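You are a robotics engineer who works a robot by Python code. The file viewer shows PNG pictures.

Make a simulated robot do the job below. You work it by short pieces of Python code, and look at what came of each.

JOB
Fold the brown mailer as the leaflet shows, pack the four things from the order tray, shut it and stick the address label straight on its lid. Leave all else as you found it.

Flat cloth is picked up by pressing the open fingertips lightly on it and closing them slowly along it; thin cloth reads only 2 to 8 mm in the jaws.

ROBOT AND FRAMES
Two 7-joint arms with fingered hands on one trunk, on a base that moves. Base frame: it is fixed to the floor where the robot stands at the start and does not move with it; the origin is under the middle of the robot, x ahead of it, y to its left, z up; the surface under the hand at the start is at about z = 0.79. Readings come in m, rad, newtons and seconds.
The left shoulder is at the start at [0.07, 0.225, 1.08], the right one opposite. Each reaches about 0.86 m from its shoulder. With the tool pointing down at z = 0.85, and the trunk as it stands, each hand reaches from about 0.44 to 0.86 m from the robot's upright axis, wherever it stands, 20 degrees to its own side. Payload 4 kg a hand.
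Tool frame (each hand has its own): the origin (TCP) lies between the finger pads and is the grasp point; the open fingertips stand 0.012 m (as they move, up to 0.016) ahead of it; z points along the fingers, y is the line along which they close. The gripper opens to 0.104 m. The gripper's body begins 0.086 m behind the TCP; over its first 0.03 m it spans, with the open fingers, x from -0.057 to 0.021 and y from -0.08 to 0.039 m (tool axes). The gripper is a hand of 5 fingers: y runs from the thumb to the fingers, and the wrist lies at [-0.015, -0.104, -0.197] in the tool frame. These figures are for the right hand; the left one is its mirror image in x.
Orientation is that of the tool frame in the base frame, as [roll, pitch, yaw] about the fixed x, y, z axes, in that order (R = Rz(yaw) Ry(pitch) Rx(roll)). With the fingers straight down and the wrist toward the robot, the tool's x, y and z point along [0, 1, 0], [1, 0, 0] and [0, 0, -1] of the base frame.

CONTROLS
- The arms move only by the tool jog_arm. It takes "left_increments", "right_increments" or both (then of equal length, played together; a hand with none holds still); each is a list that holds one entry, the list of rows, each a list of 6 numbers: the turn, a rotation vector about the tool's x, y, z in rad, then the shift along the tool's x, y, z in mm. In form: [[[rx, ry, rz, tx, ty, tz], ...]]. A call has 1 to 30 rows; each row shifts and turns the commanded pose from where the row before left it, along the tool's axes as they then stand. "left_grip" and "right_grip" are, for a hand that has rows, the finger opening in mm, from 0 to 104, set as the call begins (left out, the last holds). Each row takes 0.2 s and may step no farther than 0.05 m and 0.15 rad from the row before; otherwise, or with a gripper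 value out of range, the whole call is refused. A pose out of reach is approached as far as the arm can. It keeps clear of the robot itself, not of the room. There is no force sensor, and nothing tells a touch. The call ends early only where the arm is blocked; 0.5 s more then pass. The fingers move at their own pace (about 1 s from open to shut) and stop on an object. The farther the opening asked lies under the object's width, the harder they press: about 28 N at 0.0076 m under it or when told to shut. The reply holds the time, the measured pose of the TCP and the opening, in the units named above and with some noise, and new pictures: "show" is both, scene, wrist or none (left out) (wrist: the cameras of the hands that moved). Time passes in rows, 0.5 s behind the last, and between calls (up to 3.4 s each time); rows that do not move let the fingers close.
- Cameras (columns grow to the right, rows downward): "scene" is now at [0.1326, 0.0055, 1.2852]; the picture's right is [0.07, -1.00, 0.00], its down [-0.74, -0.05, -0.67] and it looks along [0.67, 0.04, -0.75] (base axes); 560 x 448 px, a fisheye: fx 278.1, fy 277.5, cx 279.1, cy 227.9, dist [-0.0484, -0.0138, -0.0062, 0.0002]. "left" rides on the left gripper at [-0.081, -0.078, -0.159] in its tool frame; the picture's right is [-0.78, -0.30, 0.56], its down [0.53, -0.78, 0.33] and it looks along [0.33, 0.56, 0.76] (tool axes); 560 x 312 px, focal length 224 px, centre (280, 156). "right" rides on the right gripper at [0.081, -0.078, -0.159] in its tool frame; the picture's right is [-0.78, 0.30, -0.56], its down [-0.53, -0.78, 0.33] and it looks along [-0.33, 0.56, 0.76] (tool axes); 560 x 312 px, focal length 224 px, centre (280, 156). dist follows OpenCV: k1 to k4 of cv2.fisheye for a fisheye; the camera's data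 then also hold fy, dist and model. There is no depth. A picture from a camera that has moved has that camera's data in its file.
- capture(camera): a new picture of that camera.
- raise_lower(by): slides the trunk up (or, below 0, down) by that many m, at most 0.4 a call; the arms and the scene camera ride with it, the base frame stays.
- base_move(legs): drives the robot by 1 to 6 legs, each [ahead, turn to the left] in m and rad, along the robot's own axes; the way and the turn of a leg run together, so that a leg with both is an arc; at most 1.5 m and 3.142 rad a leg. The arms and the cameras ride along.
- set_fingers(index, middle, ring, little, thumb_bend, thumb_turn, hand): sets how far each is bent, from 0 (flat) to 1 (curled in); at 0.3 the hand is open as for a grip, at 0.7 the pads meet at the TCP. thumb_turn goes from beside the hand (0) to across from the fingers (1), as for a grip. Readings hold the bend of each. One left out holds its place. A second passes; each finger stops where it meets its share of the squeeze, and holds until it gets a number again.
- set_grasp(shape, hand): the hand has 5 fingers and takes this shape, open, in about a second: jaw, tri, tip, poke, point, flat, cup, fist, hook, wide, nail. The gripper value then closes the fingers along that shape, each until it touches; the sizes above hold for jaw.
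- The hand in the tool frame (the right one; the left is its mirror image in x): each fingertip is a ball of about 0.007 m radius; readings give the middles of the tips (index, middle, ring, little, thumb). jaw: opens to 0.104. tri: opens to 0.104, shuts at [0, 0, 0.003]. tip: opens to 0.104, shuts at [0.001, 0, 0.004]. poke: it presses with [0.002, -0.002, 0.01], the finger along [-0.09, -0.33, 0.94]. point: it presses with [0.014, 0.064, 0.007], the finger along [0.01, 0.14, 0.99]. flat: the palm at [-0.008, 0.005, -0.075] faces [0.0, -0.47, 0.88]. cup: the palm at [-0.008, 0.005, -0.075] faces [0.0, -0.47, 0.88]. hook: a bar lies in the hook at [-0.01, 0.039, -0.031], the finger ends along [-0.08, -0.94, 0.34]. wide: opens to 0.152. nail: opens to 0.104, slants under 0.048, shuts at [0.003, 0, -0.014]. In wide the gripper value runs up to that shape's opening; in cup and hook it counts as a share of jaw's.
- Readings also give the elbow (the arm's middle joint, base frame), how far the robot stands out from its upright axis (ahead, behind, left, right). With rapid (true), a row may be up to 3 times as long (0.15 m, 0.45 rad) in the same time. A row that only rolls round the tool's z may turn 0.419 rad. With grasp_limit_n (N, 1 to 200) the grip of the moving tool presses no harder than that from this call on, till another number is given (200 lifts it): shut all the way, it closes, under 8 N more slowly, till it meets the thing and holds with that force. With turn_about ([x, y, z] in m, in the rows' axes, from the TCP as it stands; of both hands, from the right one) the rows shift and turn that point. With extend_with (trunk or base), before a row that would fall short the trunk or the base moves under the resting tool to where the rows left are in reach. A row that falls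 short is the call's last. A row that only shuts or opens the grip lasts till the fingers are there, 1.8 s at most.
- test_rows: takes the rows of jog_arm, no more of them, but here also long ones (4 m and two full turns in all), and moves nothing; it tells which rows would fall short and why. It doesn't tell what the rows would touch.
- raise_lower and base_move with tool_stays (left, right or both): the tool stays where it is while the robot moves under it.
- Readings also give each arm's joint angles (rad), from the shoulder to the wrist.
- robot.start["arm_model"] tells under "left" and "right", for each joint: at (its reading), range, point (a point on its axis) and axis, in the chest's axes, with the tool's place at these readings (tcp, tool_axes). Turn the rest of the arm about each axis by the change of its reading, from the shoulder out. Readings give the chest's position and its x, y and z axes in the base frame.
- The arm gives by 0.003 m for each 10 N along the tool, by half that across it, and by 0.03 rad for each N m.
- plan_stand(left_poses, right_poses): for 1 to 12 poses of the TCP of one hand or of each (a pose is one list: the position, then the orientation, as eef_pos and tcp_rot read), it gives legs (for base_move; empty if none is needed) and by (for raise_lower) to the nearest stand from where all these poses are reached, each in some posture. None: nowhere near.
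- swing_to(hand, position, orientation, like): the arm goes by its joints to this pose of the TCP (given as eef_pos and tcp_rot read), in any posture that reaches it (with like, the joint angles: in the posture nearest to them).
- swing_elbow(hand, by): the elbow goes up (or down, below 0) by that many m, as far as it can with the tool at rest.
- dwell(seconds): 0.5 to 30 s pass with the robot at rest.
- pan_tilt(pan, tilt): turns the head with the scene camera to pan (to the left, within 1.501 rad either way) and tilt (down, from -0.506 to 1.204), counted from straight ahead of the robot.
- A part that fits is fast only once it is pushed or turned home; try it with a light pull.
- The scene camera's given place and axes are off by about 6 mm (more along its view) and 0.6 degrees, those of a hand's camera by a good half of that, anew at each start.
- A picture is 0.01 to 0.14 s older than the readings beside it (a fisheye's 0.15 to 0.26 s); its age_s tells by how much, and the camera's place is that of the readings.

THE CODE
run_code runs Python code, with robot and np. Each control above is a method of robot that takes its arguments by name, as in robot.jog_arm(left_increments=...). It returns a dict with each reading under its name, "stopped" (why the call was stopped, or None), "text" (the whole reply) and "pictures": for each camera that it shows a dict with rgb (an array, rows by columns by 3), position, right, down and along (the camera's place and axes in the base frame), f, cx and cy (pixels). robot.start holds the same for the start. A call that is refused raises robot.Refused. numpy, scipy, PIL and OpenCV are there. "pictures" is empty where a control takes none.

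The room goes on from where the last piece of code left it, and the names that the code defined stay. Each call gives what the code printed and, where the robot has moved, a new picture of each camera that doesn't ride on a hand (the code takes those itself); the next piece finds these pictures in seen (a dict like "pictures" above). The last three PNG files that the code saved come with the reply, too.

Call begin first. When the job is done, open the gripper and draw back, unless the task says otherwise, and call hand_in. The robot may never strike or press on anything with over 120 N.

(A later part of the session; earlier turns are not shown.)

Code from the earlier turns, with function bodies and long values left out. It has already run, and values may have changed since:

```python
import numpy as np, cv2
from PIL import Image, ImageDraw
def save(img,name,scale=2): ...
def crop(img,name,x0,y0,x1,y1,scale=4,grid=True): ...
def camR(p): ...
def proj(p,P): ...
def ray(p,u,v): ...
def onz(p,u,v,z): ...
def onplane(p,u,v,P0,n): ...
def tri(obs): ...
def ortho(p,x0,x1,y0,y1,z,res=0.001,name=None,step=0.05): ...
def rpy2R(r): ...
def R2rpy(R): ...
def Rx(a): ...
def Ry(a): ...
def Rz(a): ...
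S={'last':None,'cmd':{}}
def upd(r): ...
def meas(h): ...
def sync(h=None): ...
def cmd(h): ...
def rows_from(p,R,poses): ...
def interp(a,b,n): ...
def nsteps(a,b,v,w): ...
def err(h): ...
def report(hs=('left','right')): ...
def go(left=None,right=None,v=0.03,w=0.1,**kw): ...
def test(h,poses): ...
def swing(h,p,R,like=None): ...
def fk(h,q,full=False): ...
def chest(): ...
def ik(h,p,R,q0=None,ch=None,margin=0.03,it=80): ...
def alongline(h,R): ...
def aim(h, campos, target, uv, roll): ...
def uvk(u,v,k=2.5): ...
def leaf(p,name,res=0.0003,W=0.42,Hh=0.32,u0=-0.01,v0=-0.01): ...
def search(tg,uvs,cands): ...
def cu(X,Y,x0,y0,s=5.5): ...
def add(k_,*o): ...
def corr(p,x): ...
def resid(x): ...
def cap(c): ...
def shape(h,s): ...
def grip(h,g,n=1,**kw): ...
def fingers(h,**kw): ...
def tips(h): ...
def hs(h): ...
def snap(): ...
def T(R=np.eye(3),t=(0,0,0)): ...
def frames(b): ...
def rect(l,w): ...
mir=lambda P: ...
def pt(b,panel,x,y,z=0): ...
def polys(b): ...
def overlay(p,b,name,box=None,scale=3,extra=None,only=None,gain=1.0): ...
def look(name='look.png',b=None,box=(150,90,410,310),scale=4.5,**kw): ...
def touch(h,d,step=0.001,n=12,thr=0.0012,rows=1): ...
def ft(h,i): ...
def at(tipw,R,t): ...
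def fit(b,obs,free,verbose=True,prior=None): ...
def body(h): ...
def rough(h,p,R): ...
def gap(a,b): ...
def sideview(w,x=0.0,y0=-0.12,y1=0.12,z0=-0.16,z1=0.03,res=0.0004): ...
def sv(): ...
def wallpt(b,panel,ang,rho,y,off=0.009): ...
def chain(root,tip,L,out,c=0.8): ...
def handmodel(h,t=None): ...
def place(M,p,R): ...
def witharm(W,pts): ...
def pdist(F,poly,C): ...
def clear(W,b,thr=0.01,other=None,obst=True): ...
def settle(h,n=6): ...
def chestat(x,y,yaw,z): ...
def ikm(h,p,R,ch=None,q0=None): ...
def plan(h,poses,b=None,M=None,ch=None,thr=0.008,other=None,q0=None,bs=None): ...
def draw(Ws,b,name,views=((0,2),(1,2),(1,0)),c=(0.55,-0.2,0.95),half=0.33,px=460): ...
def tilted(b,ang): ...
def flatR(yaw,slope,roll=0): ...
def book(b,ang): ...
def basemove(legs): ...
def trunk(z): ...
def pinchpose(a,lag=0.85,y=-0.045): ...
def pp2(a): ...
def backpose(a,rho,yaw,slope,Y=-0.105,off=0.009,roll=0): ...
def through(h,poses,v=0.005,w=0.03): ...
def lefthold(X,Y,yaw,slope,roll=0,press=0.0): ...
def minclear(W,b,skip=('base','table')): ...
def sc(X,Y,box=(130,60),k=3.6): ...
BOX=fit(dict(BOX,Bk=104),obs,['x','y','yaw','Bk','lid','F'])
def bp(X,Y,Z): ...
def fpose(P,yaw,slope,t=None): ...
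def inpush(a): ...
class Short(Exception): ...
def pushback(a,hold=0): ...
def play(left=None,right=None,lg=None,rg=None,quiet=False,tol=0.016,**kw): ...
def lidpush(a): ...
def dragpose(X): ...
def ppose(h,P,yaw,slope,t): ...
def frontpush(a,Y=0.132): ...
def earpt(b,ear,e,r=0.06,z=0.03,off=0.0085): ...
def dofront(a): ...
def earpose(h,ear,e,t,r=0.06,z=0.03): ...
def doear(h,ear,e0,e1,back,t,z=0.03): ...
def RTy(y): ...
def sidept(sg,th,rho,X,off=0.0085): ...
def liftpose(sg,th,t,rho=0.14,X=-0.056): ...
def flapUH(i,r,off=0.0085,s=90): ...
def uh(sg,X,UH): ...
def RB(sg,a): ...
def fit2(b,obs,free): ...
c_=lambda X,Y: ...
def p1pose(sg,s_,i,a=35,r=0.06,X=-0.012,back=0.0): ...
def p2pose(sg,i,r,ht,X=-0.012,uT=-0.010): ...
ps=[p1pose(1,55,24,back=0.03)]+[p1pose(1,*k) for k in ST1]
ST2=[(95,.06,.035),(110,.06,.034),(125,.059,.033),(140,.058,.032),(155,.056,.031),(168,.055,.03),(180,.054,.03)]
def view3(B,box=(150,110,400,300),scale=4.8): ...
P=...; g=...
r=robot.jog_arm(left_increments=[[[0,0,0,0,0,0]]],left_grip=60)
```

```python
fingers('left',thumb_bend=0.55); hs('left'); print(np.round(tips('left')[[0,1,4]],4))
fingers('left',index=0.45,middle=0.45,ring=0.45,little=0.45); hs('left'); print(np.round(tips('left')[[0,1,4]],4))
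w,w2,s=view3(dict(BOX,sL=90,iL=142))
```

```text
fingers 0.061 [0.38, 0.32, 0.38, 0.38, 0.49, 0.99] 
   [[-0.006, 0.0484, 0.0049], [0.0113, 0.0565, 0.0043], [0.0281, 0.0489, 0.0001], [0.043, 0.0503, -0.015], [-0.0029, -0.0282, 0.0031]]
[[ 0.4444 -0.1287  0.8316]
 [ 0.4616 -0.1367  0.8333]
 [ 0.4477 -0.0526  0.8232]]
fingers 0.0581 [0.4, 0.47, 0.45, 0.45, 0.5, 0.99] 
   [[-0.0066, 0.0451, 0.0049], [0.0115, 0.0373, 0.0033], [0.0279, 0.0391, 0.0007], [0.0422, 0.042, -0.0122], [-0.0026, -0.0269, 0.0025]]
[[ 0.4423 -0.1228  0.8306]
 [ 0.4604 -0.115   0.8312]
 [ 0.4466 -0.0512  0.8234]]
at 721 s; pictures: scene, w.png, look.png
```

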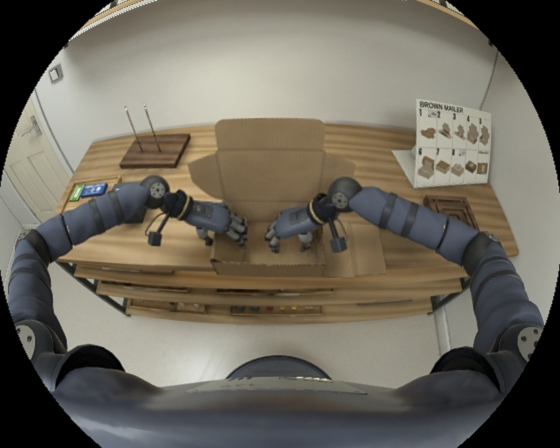

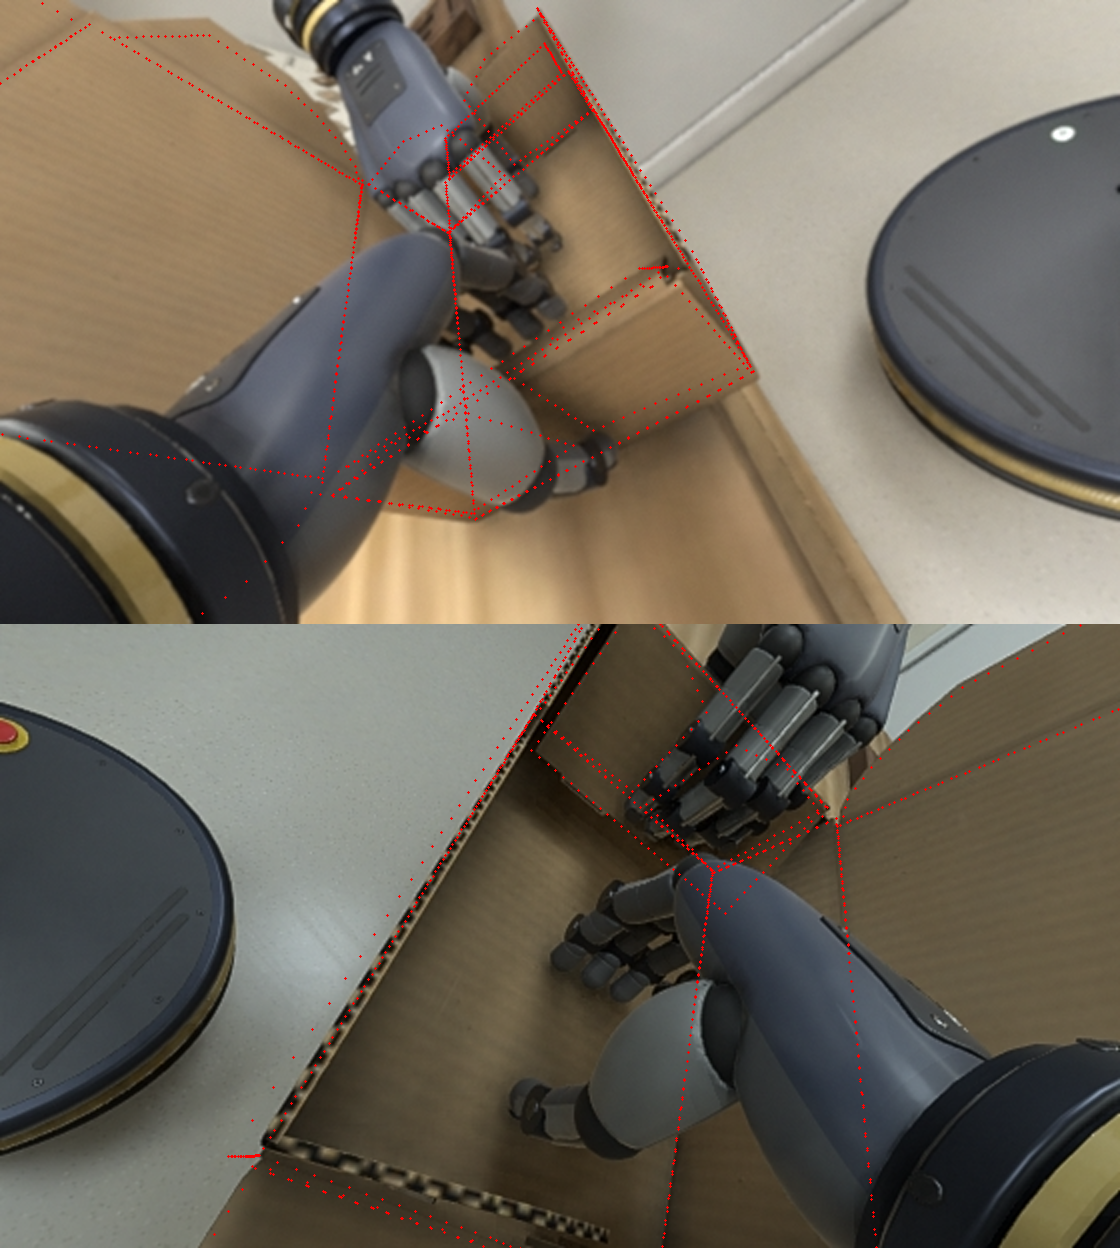

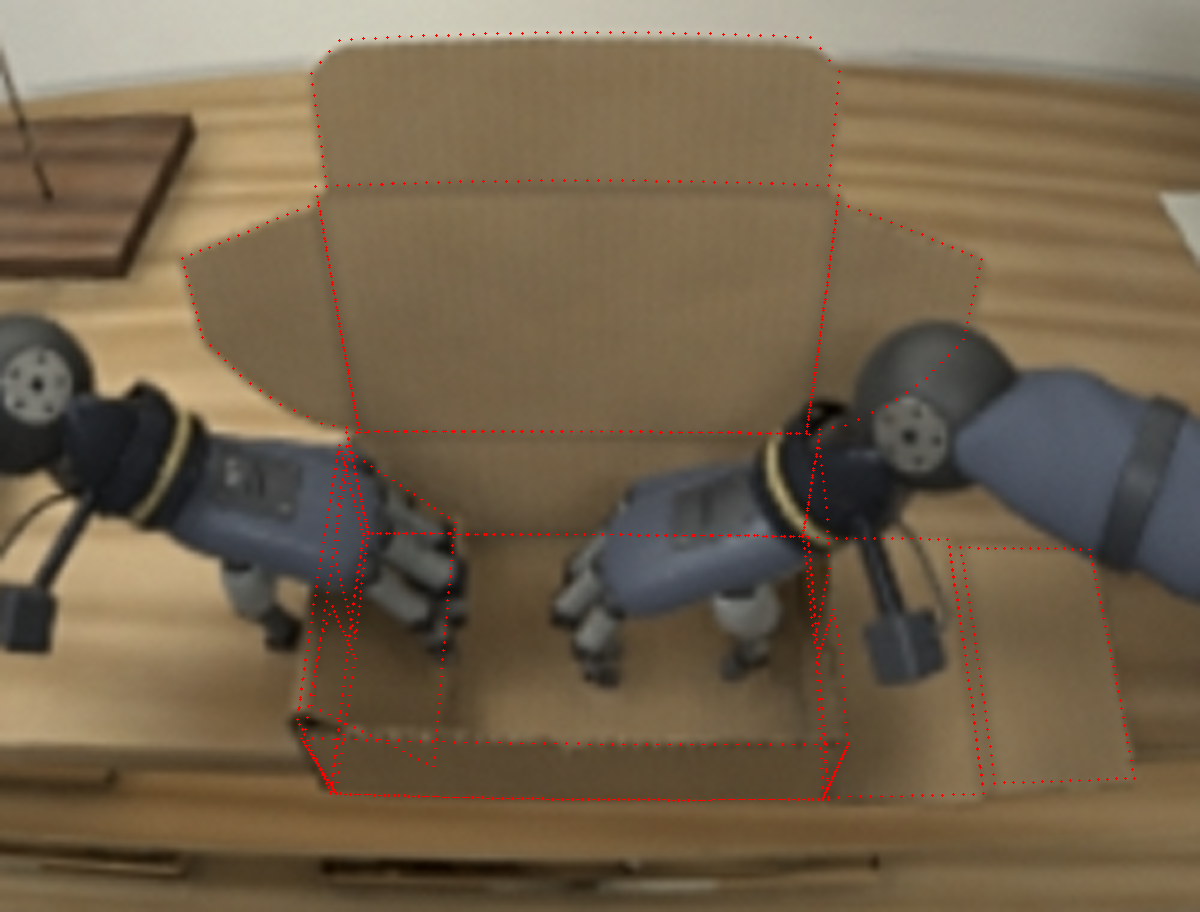

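```python
for b_ in (0.54,0.62):
    fingers('left',index=b_,middle=b_,ring=b_,little=b_); settle('left'); hs('left'); print(np.round(tips('left')[[0,1,2,4]],4).tolist())
w,w2,s=view3(dict(BOX,sL=90,iL=165)); report()
```

```text
fingers 0.0408 [0.53, 0.53, 0.56, 0.54, 0.55, 0.99] 
   [[-0.0065, 0.0281, 0.0033], [0.0116, 0.0298, 0.004], [0.0279, 0.0254, -0.0015], [0.043, 0.0299, -0.012], [-0.0035, -0.0286, 0.0026]]
[[0.4441, -0.1072, 0.8302], [0.4621, -0.109, 0.8297], [0.4785, -0.104, 0.8346], [0.4473, -0.0509, 0.8233]]
fingers 0.031 [0.61, 0.61, 0.63, 0.62, 0.56, 0.99] 
   [[-0.0068, 0.0174, 0.0045], [0.0111, 0.0176, 0.0042], [0.0277, 0.0161, 0.0009], [0.043, 0.0207, -0.0132], [-0.0029, -0.0275, 0.0031]]
[[0.4438, -0.0967, 0.8275], [0.4617, -0.097, 0.8278], [0.4783, -0.0951, 0.8309], [0.4479, -0.052, 0.8229]]
left p [ 0.4507 -0.0789  0.8296] err mm [-0.6 -0.3  0.9] deg [-0.1 -0.1  0.1] w 0.031 q [ 1.04  0.88 -1.49  1.67  1.93 -0.8  -1.14]
right p [ 0.4525 -0.2385  0.8047] err mm [1.8 2.6 7.7] deg [ 0.2 -0.5  0.1] w 0.0502 q [ 0.92  0.57 -1.35  1.63  1.4  -0.91 -0.68]
at 728 s; pictures: scene, w.png, look.png
```

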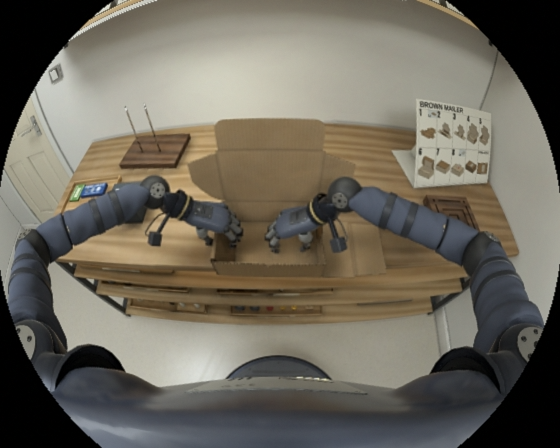

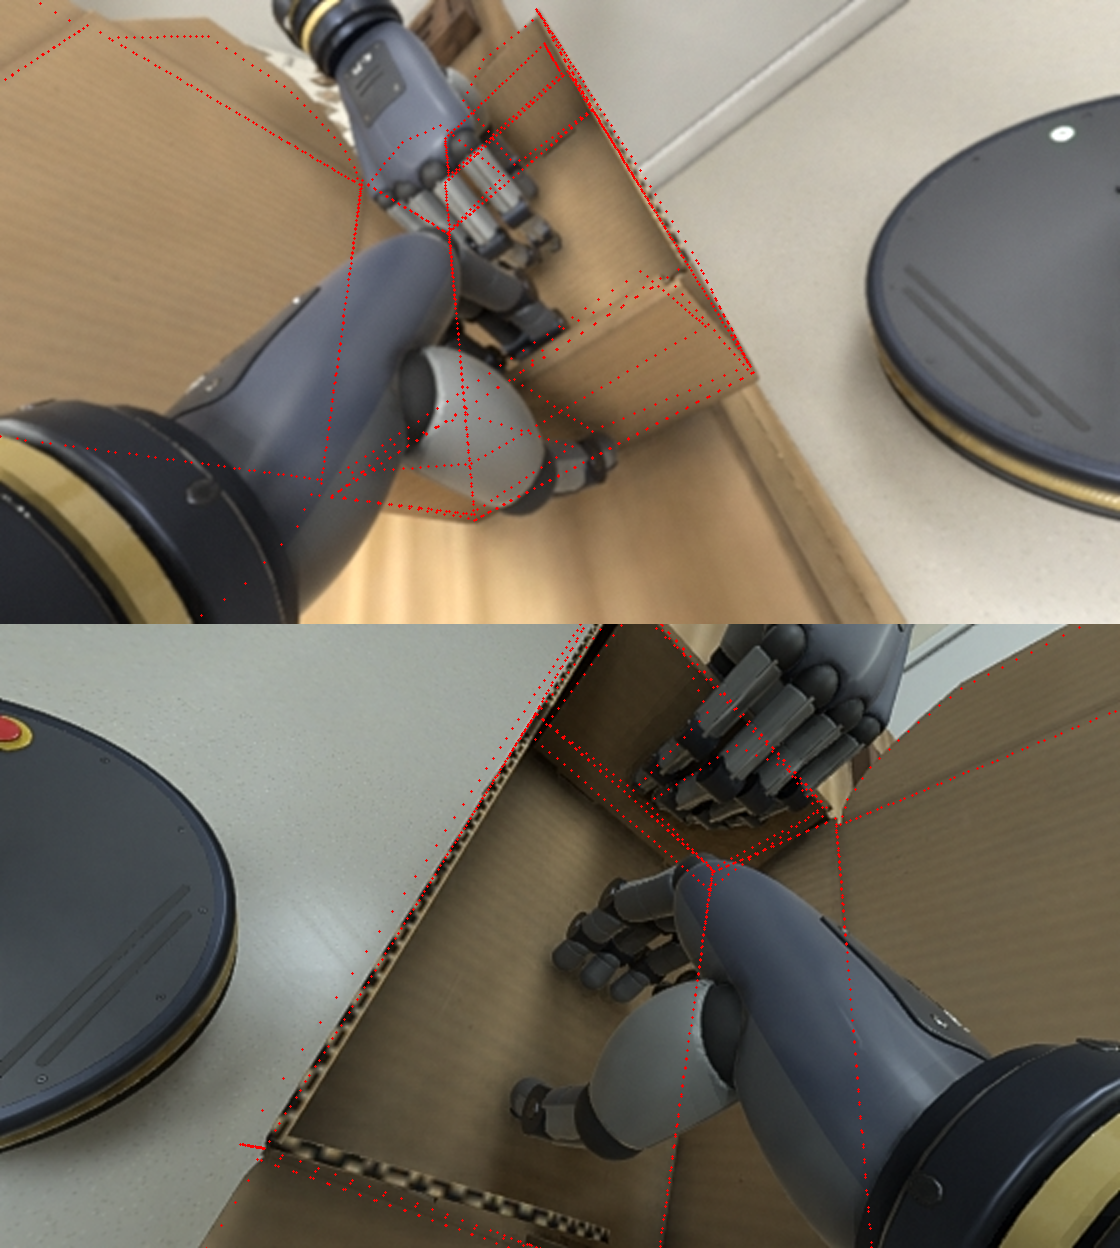

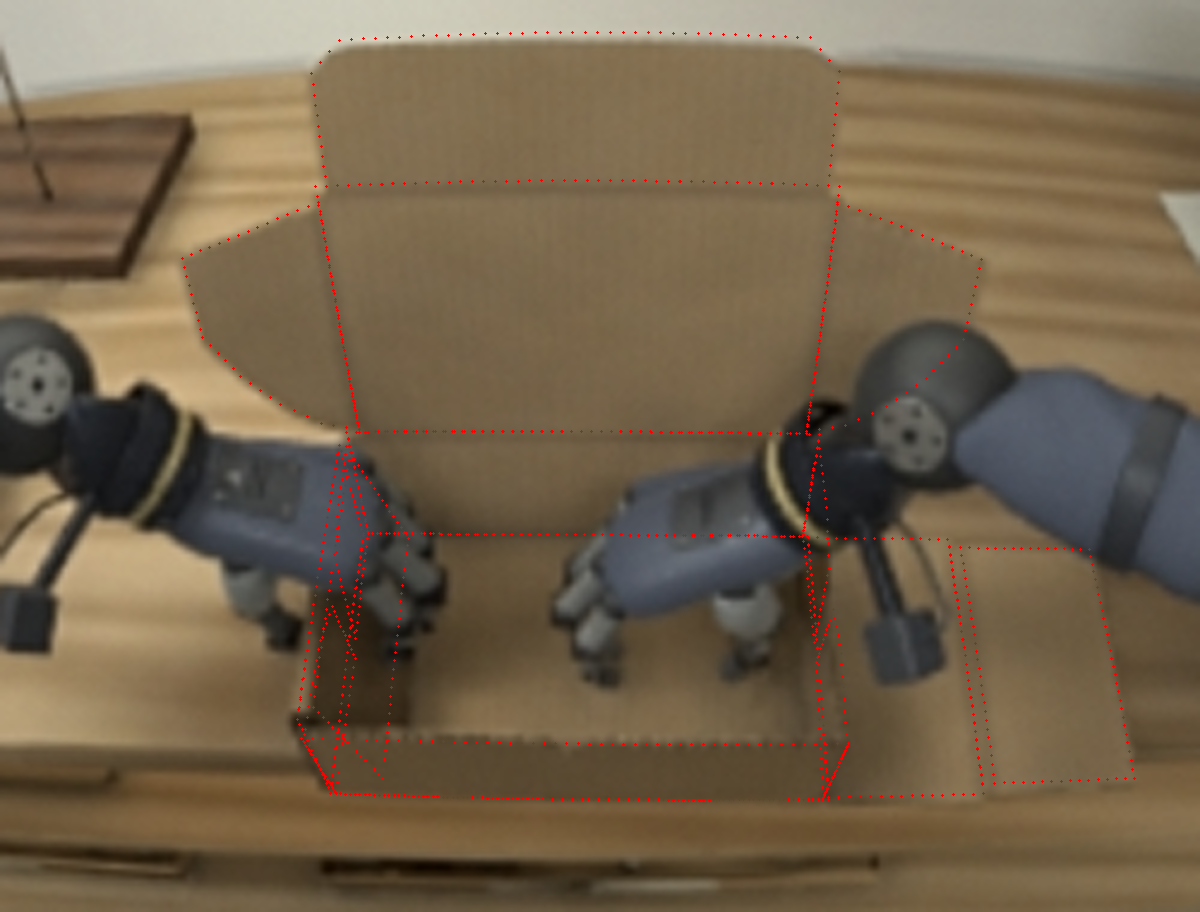

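```python
fingers('left',thumb_bend=0.59); settle('left'); hs('left'); print(np.round(tips('left')[[0,1,2,4]],4).tolist())
for b_ in (0.70,0.76):
    fingers('left',index=b_,middle=b_,ring=b_,little=b_); settle('left'); hs('left'); print(np.round(tips('left')[[0,1,2,4]],4).tolist())
w,w2,s=view3(None); report()
```

```text
fingers 0.0235 [0.63, 0.62, 0.63, 0.62, 0.59, 1.0] 
   [[-0.006, 0.0169, 0.0033], [0.0112, 0.017, 0.0041], [0.0277, 0.0161, 0.0009], [0.043, 0.0207, -0.0132], [-0.0025, -0.0206, 0.0033]]
[[0.444, -0.0927, 0.8264], [0.4612, -0.0929, 0.8257], [0.4777, -0.0917, 0.8287], [0.4477, -0.0555, 0.8216]]
fingers 0.0197 [0.67, 0.67, 0.68, 0.69, 0.58, 1.0] 
   [[-0.0059, 0.0082, 0.0056], [0.0111, 0.0104, 0.0047], [0.0278, 0.0093, 0.0027], [0.0432, 0.0098, -0.0119], [-0.0009, -0.0258, 0.0031]]
[[0.4428, -0.0887, 0.8265], [0.4598, -0.0909, 0.8277], [0.4765, -0.0897, 0.8296], [0.4481, -0.0547, 0.8245]]
fingers 0.0199 [0.71, 0.71, 0.71, 0.75, 0.7, 1.0] 
   [[-0.0074, 0.0071, 0.0022], [0.0097, 0.0047, 0.0029], [0.0267, 0.0037, -0.0005], [0.0368, -0.0009, -0.02], [-0.001, -0.0282, 0.0058]]
[[0.4413, -0.0874, 0.8305], [0.4585, -0.0855, 0.8295], [0.4755, -0.0845, 0.8327], [0.4485, -0.053, 0.8227]]
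left p [ 0.4489 -0.0803  0.8318] err mm [-2.4 -1.7  3.1] deg [ 0.7  0.2 -0.9] w 0.0199 q [ 1.06  0.87 -1.5   1.67  1.92 -0.82 -1.13]
right p [ 0.4523 -0.2402  0.8051] err mm [1.6 0.9 8.1] deg [ 0.4 -0.5  0.2] w 0.0531 q [ 0.92  0.57 -1.35  1.63  1.41 -0.91 -0.68]
at 737 s; pictures: scene, w.png, look.png
```

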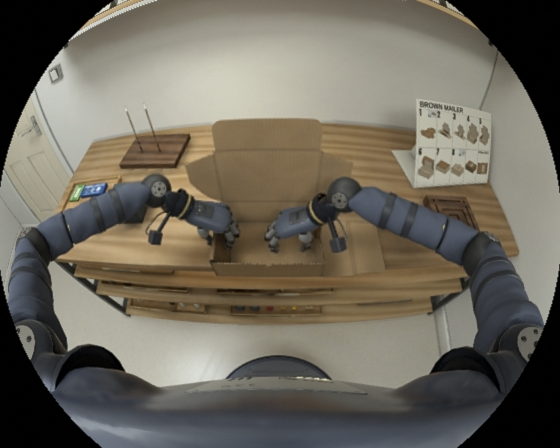

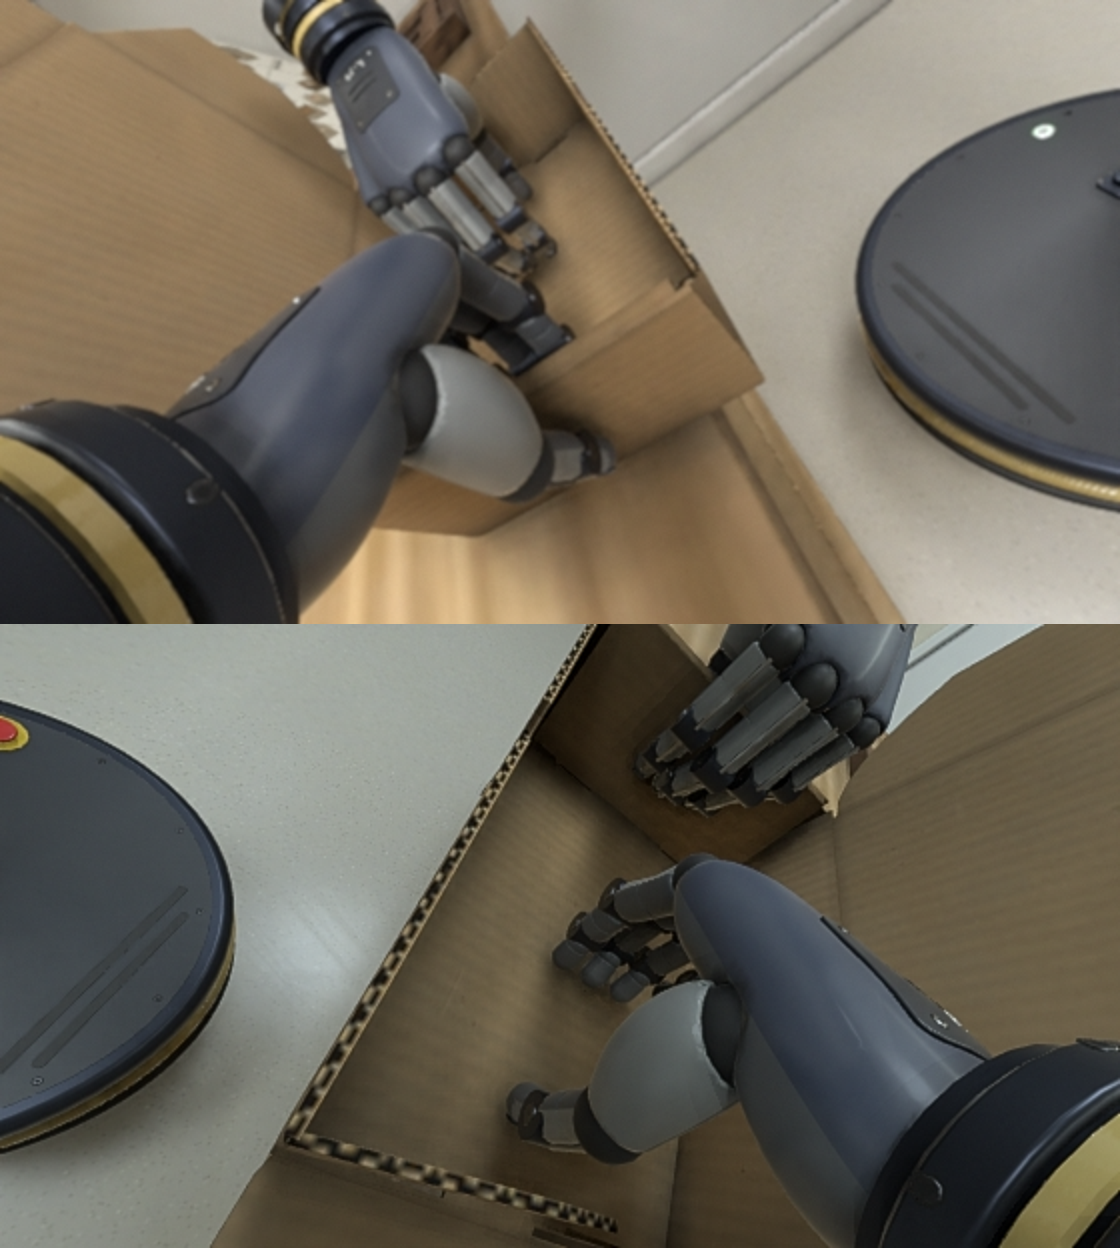

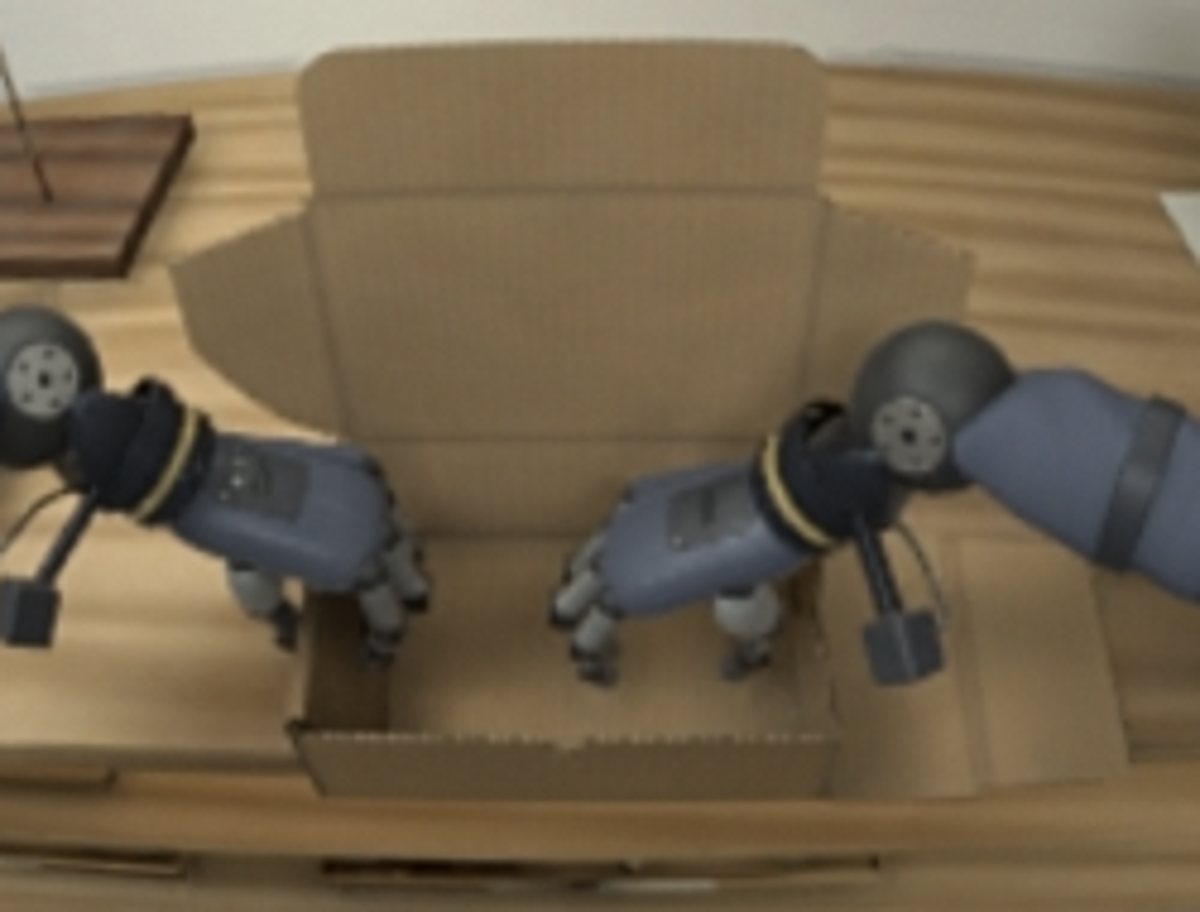

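```python
def zoom(p,box,scale,gain=1.0,gamma=1.0):
    a=(np.clip((p['rgb']/255.)**gamma*gain,0,1)*255).astype(np.uint8)
    return np.array(Image.fromarray(a).crop(box).resize((int((box[2]-box[0])*scale),int((box[3]-box[1])*scale)),Image.BICUBIC))
def stack(c,n=4):
    ps_=[cap(c) for _ in range(n)]; p=dict(ps_[-1]); p['rgb']=np.mean([q['rgb'].astype(float) for q in ps_],0).round().astype(np.uint8); return p
w2=stack('right'); w=stack('left')
Image.fromarray(zoom(w2,(250,0,430,135),6.5,1.5,0.7)).save('z1.png')
Image.fromarray(zoom(w,(220,100,400,280),6,1.0,1.0)).save('z2.png')
```

```text
at 737 s; pictures: z1.png, z2.png
```

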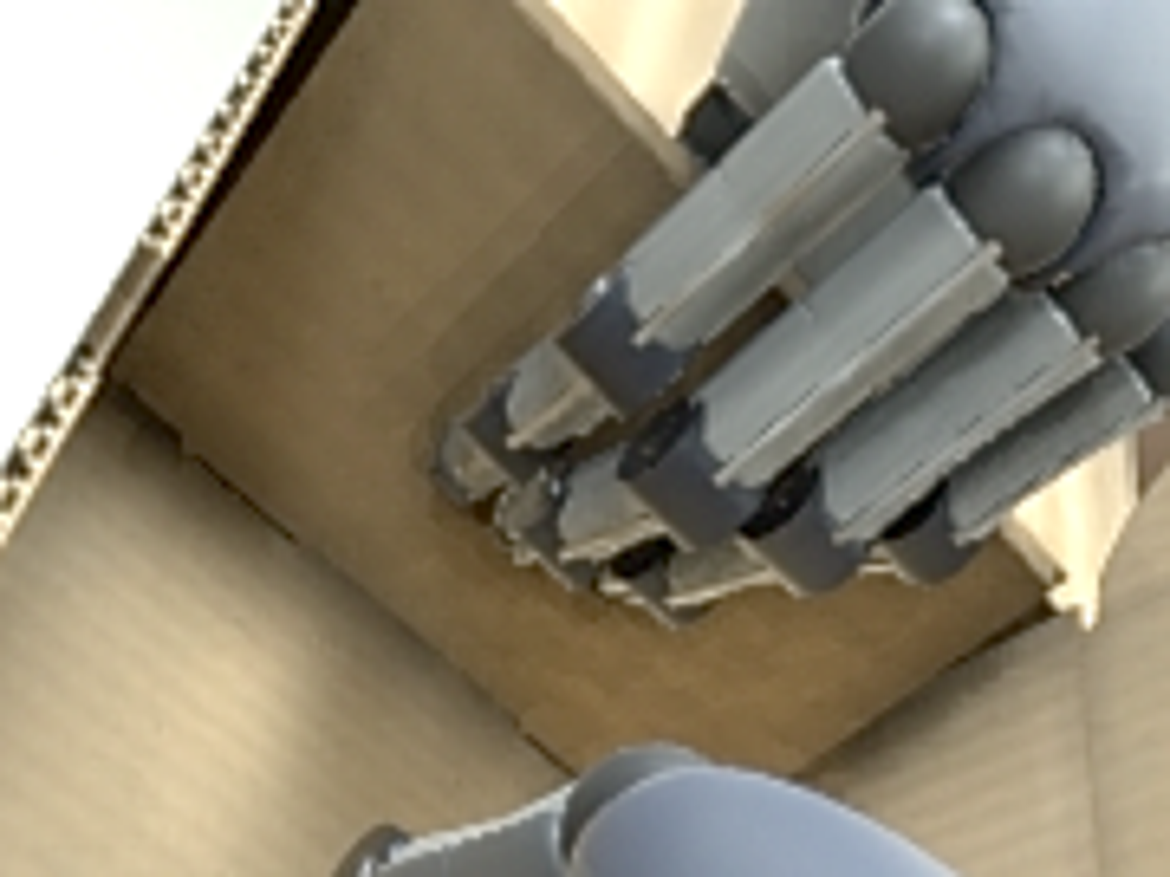

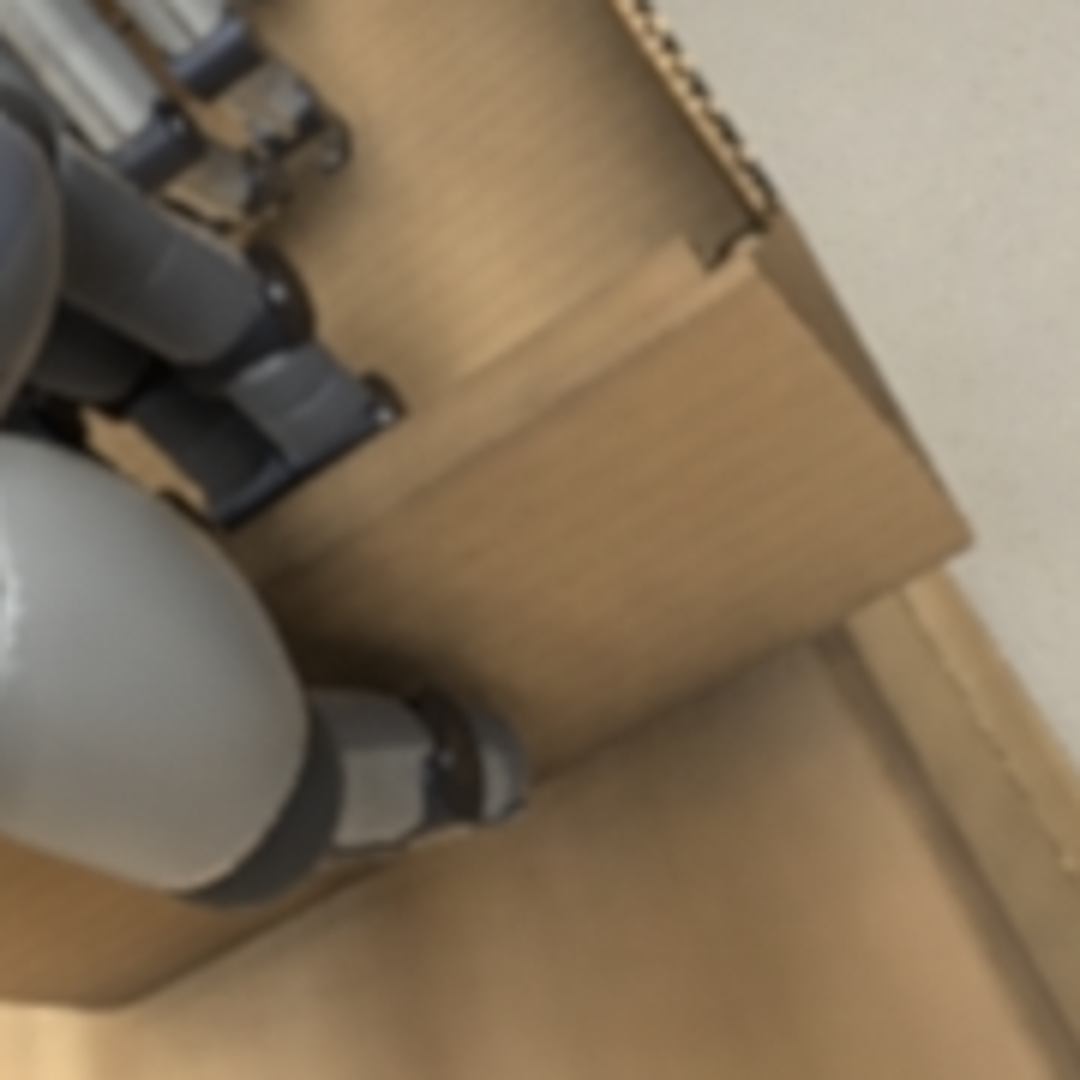

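```python
grip('left',0,1); hs('left'); print(np.round(tips('left')[[0,1,2,4]],4).tolist())
upd(robot.dwell(seconds=1.5)); hs('left')
w2=stack('right',2); w=stack('left',2); s=cap('scene')
Image.fromarray(zoom(w2,(250,0,430,135),6.5,1.5,0.7)).save('z1.png')
overlay(s,dict(BOX,sL=90,iL=180,F=90,Bk=89),'look.png',(150,110,400,300),4.8); report()
```

```text
jaw 0.0063 [0.71, 0.7, 0.71, 0.69, 0.63, 1.0] 
   [[-0.0047, 0.0055, 0.0014], [0.0087, 0.0074, 0.0032], [0.0275, 0.0057, -0.0013], [0.0422, 0.0112, -0.0124], [-0.0015, -0.0221, 0.0043]]
[[0.4446, -0.0809, 0.8309], [0.458, -0.0831, 0.8293], [0.4768, -0.0811, 0.8336], [0.4481, -0.0539, 0.8246]]
jaw 0.0039 [0.71, 0.71, 0.71, 0.7, 0.63, 1.0] 
   [[-0.007, 0.0045, 0.0013], [0.0117, 0.0045, 0.0019], [0.0274, 0.004, -0.001], [0.0421, 0.0098, -0.0125], [-0.0011, -0.0214, 0.0038]]
left p [ 0.4496 -0.0749  0.8312] err mm [-1.7  3.7  2.5] deg [ 0.5 -0.  -0.1] w 0.0039 q [ 1.05  0.89 -1.5   1.68  1.92 -0.8  -1.13]
right p [ 0.4521 -0.2383  0.8052] err mm [1.4 2.8 8.2] deg [-0.  -0.5 -0.3] w 0.048 q [ 0.92  0.57 -1.35  1.63  1.4  -0.91 -0.67]
at 740 s; pictures: scene, z1.png, look.png
```

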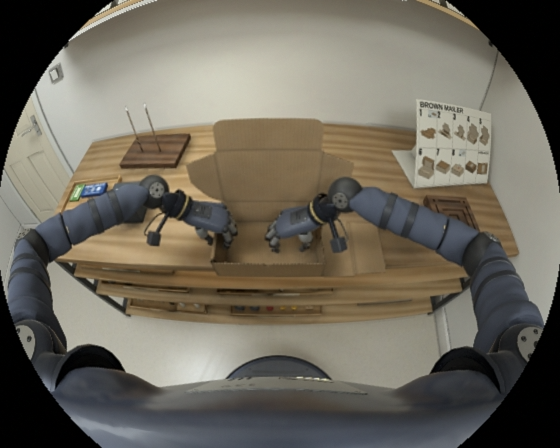

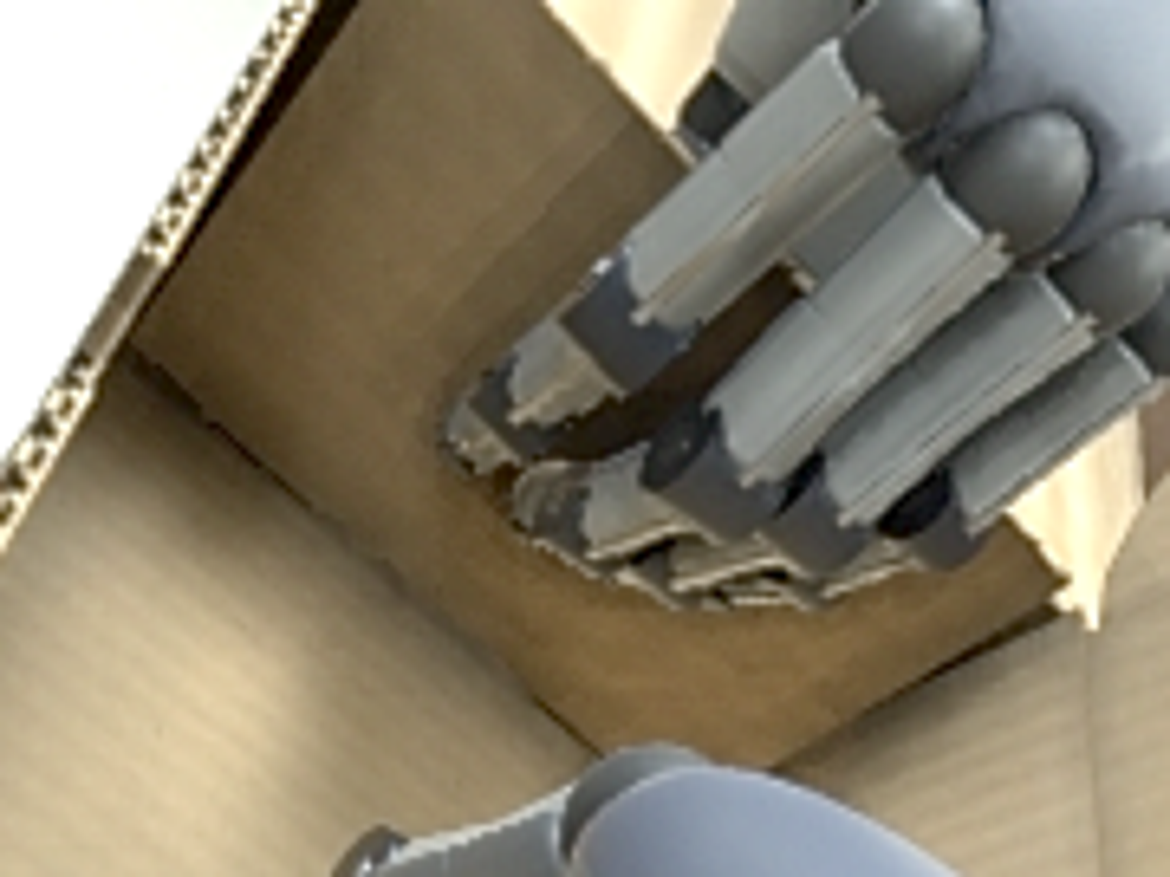

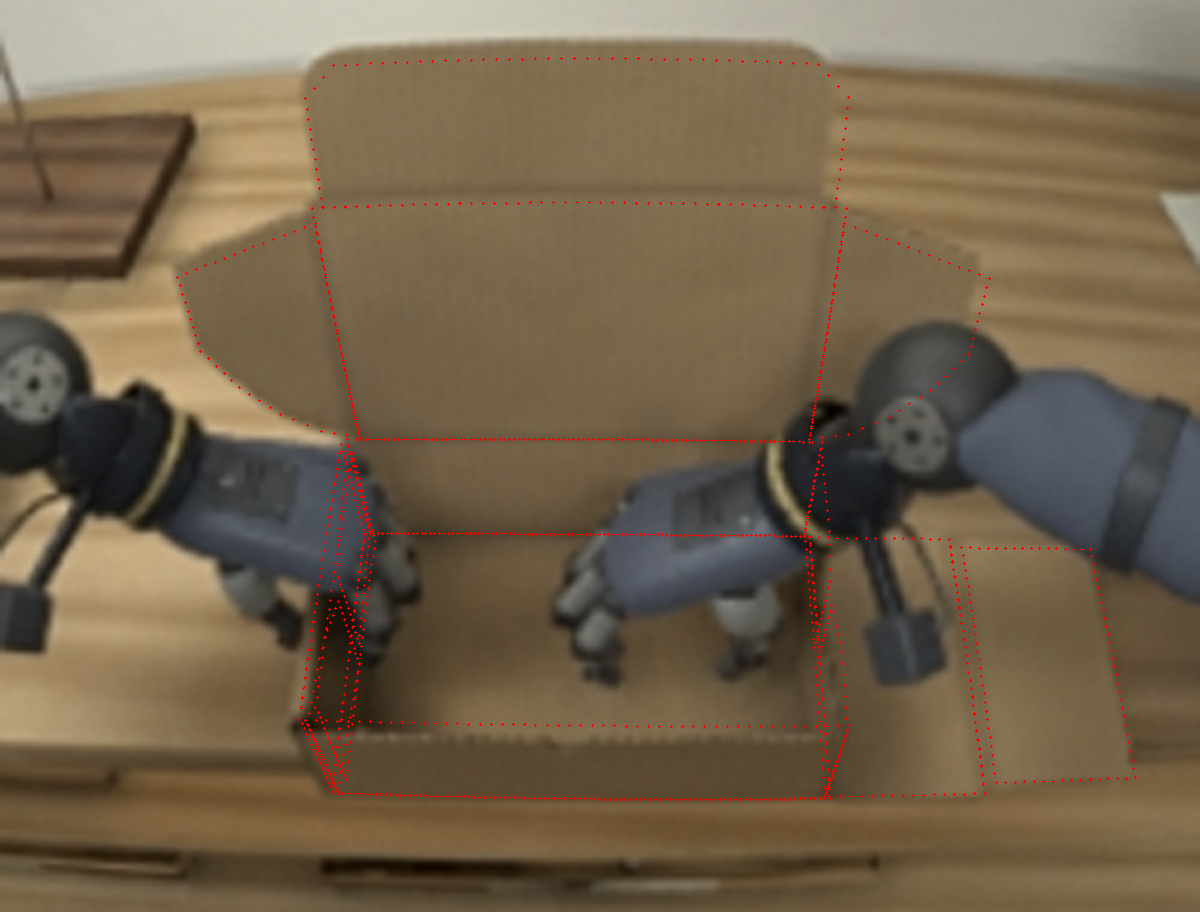

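```python
grip('left',50,1); hs('left')
w2=stack('right',3); w=stack('left',2); s=cap('scene')
Image.fromarray(zoom(w2,(250,0,430,135),6.5,1.5,0.7)).save('z1.png')
Image.fromarray(zoom(w,(220,100,400,280),6,1.0,1.0)).save('z2.png')
Image.fromarray(zoom(s,(150,110,400,300),4.8)).save('look.png'); report()
```

```text
jaw 0.0496 [0.51, 0.51, 0.51, 0.51, 0.5, 1.0] 
   [[-0.0062, 0.0316, 0.0035], [0.0111, 0.0317, 0.004], [0.0272, 0.0317, 0.0002], [0.0424, 0.0349, -0.0119], [-0.0003, -0.0329, 0.0026]]
left p [ 0.4512 -0.0786  0.8302] err mm [-0.1  0.   1.5] deg [0.  0.2 0.1] w 0.0496 q [ 1.04  0.88 -1.5   1.67  1.92 -0.8  -1.14]
right p [ 0.4521 -0.2381  0.8047] err mm [1.4 3.  7.7] deg [ 0.3 -0.4  0. ] w 0.0498 q [ 0.92  0.57 -1.35  1.63  1.41 -0.91 -0.68]
at 741 s; pictures: scene, z1.png, z2.png, look.png
```

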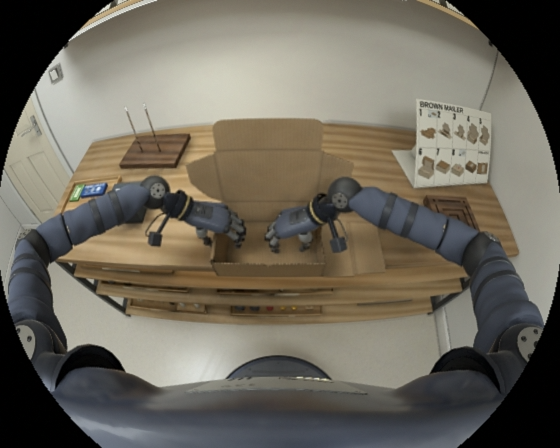

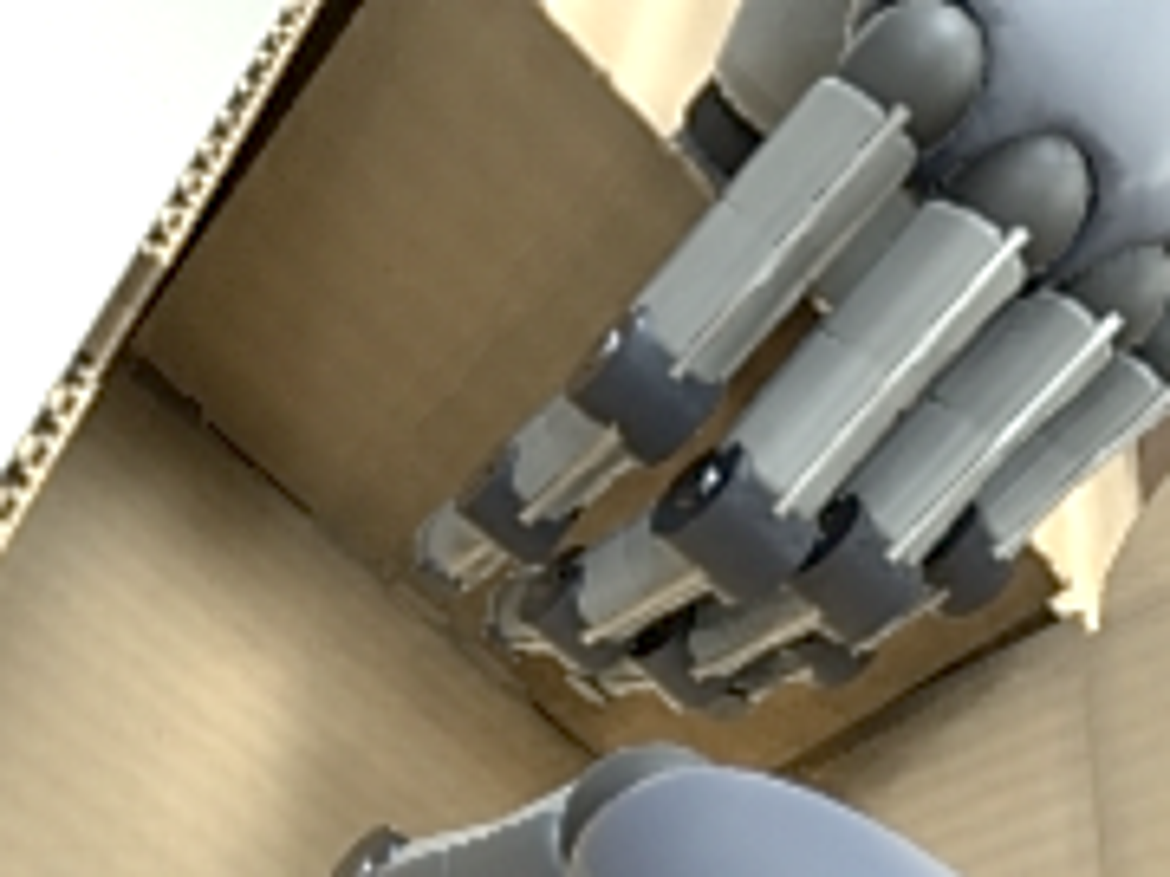

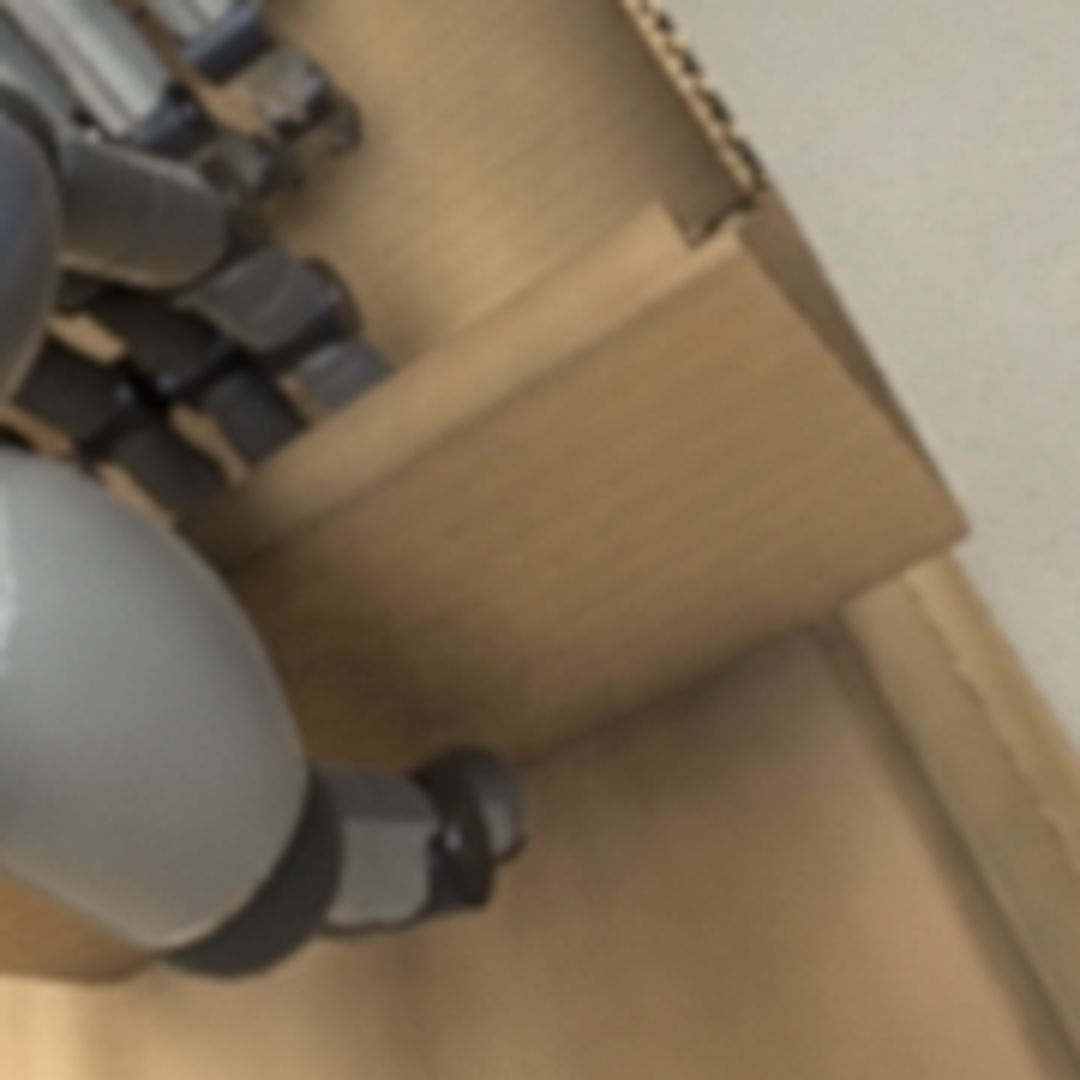

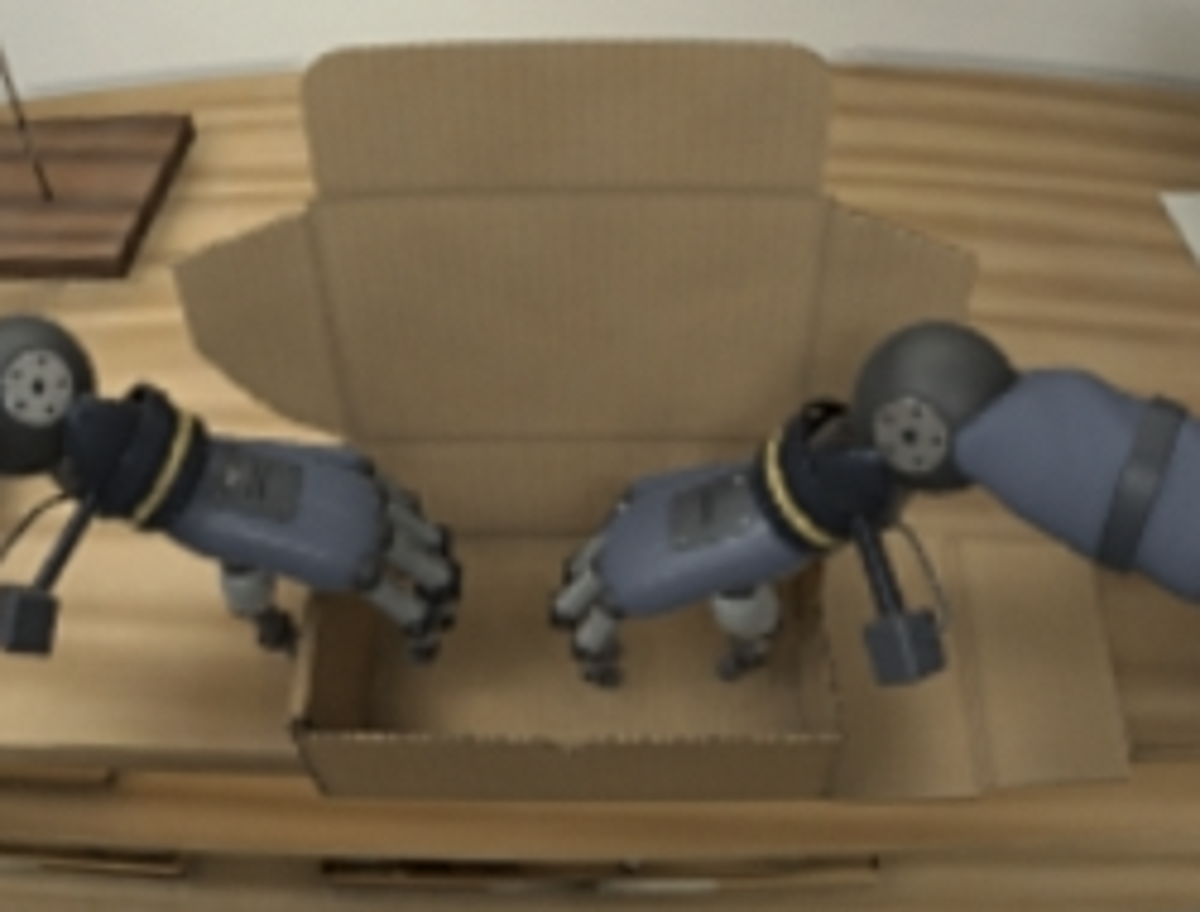

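```python
pl,Rl=cmd('left'); go(left=(pl+[0,0.0,0.10],Rl),v=0.012)
w2=stack('right',3); s=stack('scene',3); w=stack('left',2)
B=dict(BOX,sL=90,iL=180,F=88,Bk=86.5,y=-0.1905,yaw=0,x=0.463)
Image.fromarray(np.vstack([overlay(w2,B,None,scale=2),overlay(w,B,None,scale=2)])).save('w.png')
overlay(s,B,'look.png',(190,180,340,290),8)
Image.fromarray(zoom(w2,(250,0,430,135),6.5,1.5,0.7)).save('z1.png')
```

```text
left p [ 0.4473 -0.0787  0.9291] err mm [-4.  -0.1  0.4] deg [0.  0.1 0.1] w 0.0496 q [ 1.21  0.96 -1.44  1.83  1.94 -0.92 -0.95]
at 744 s; pictures: scene, w.png, look.png, z1.png
```

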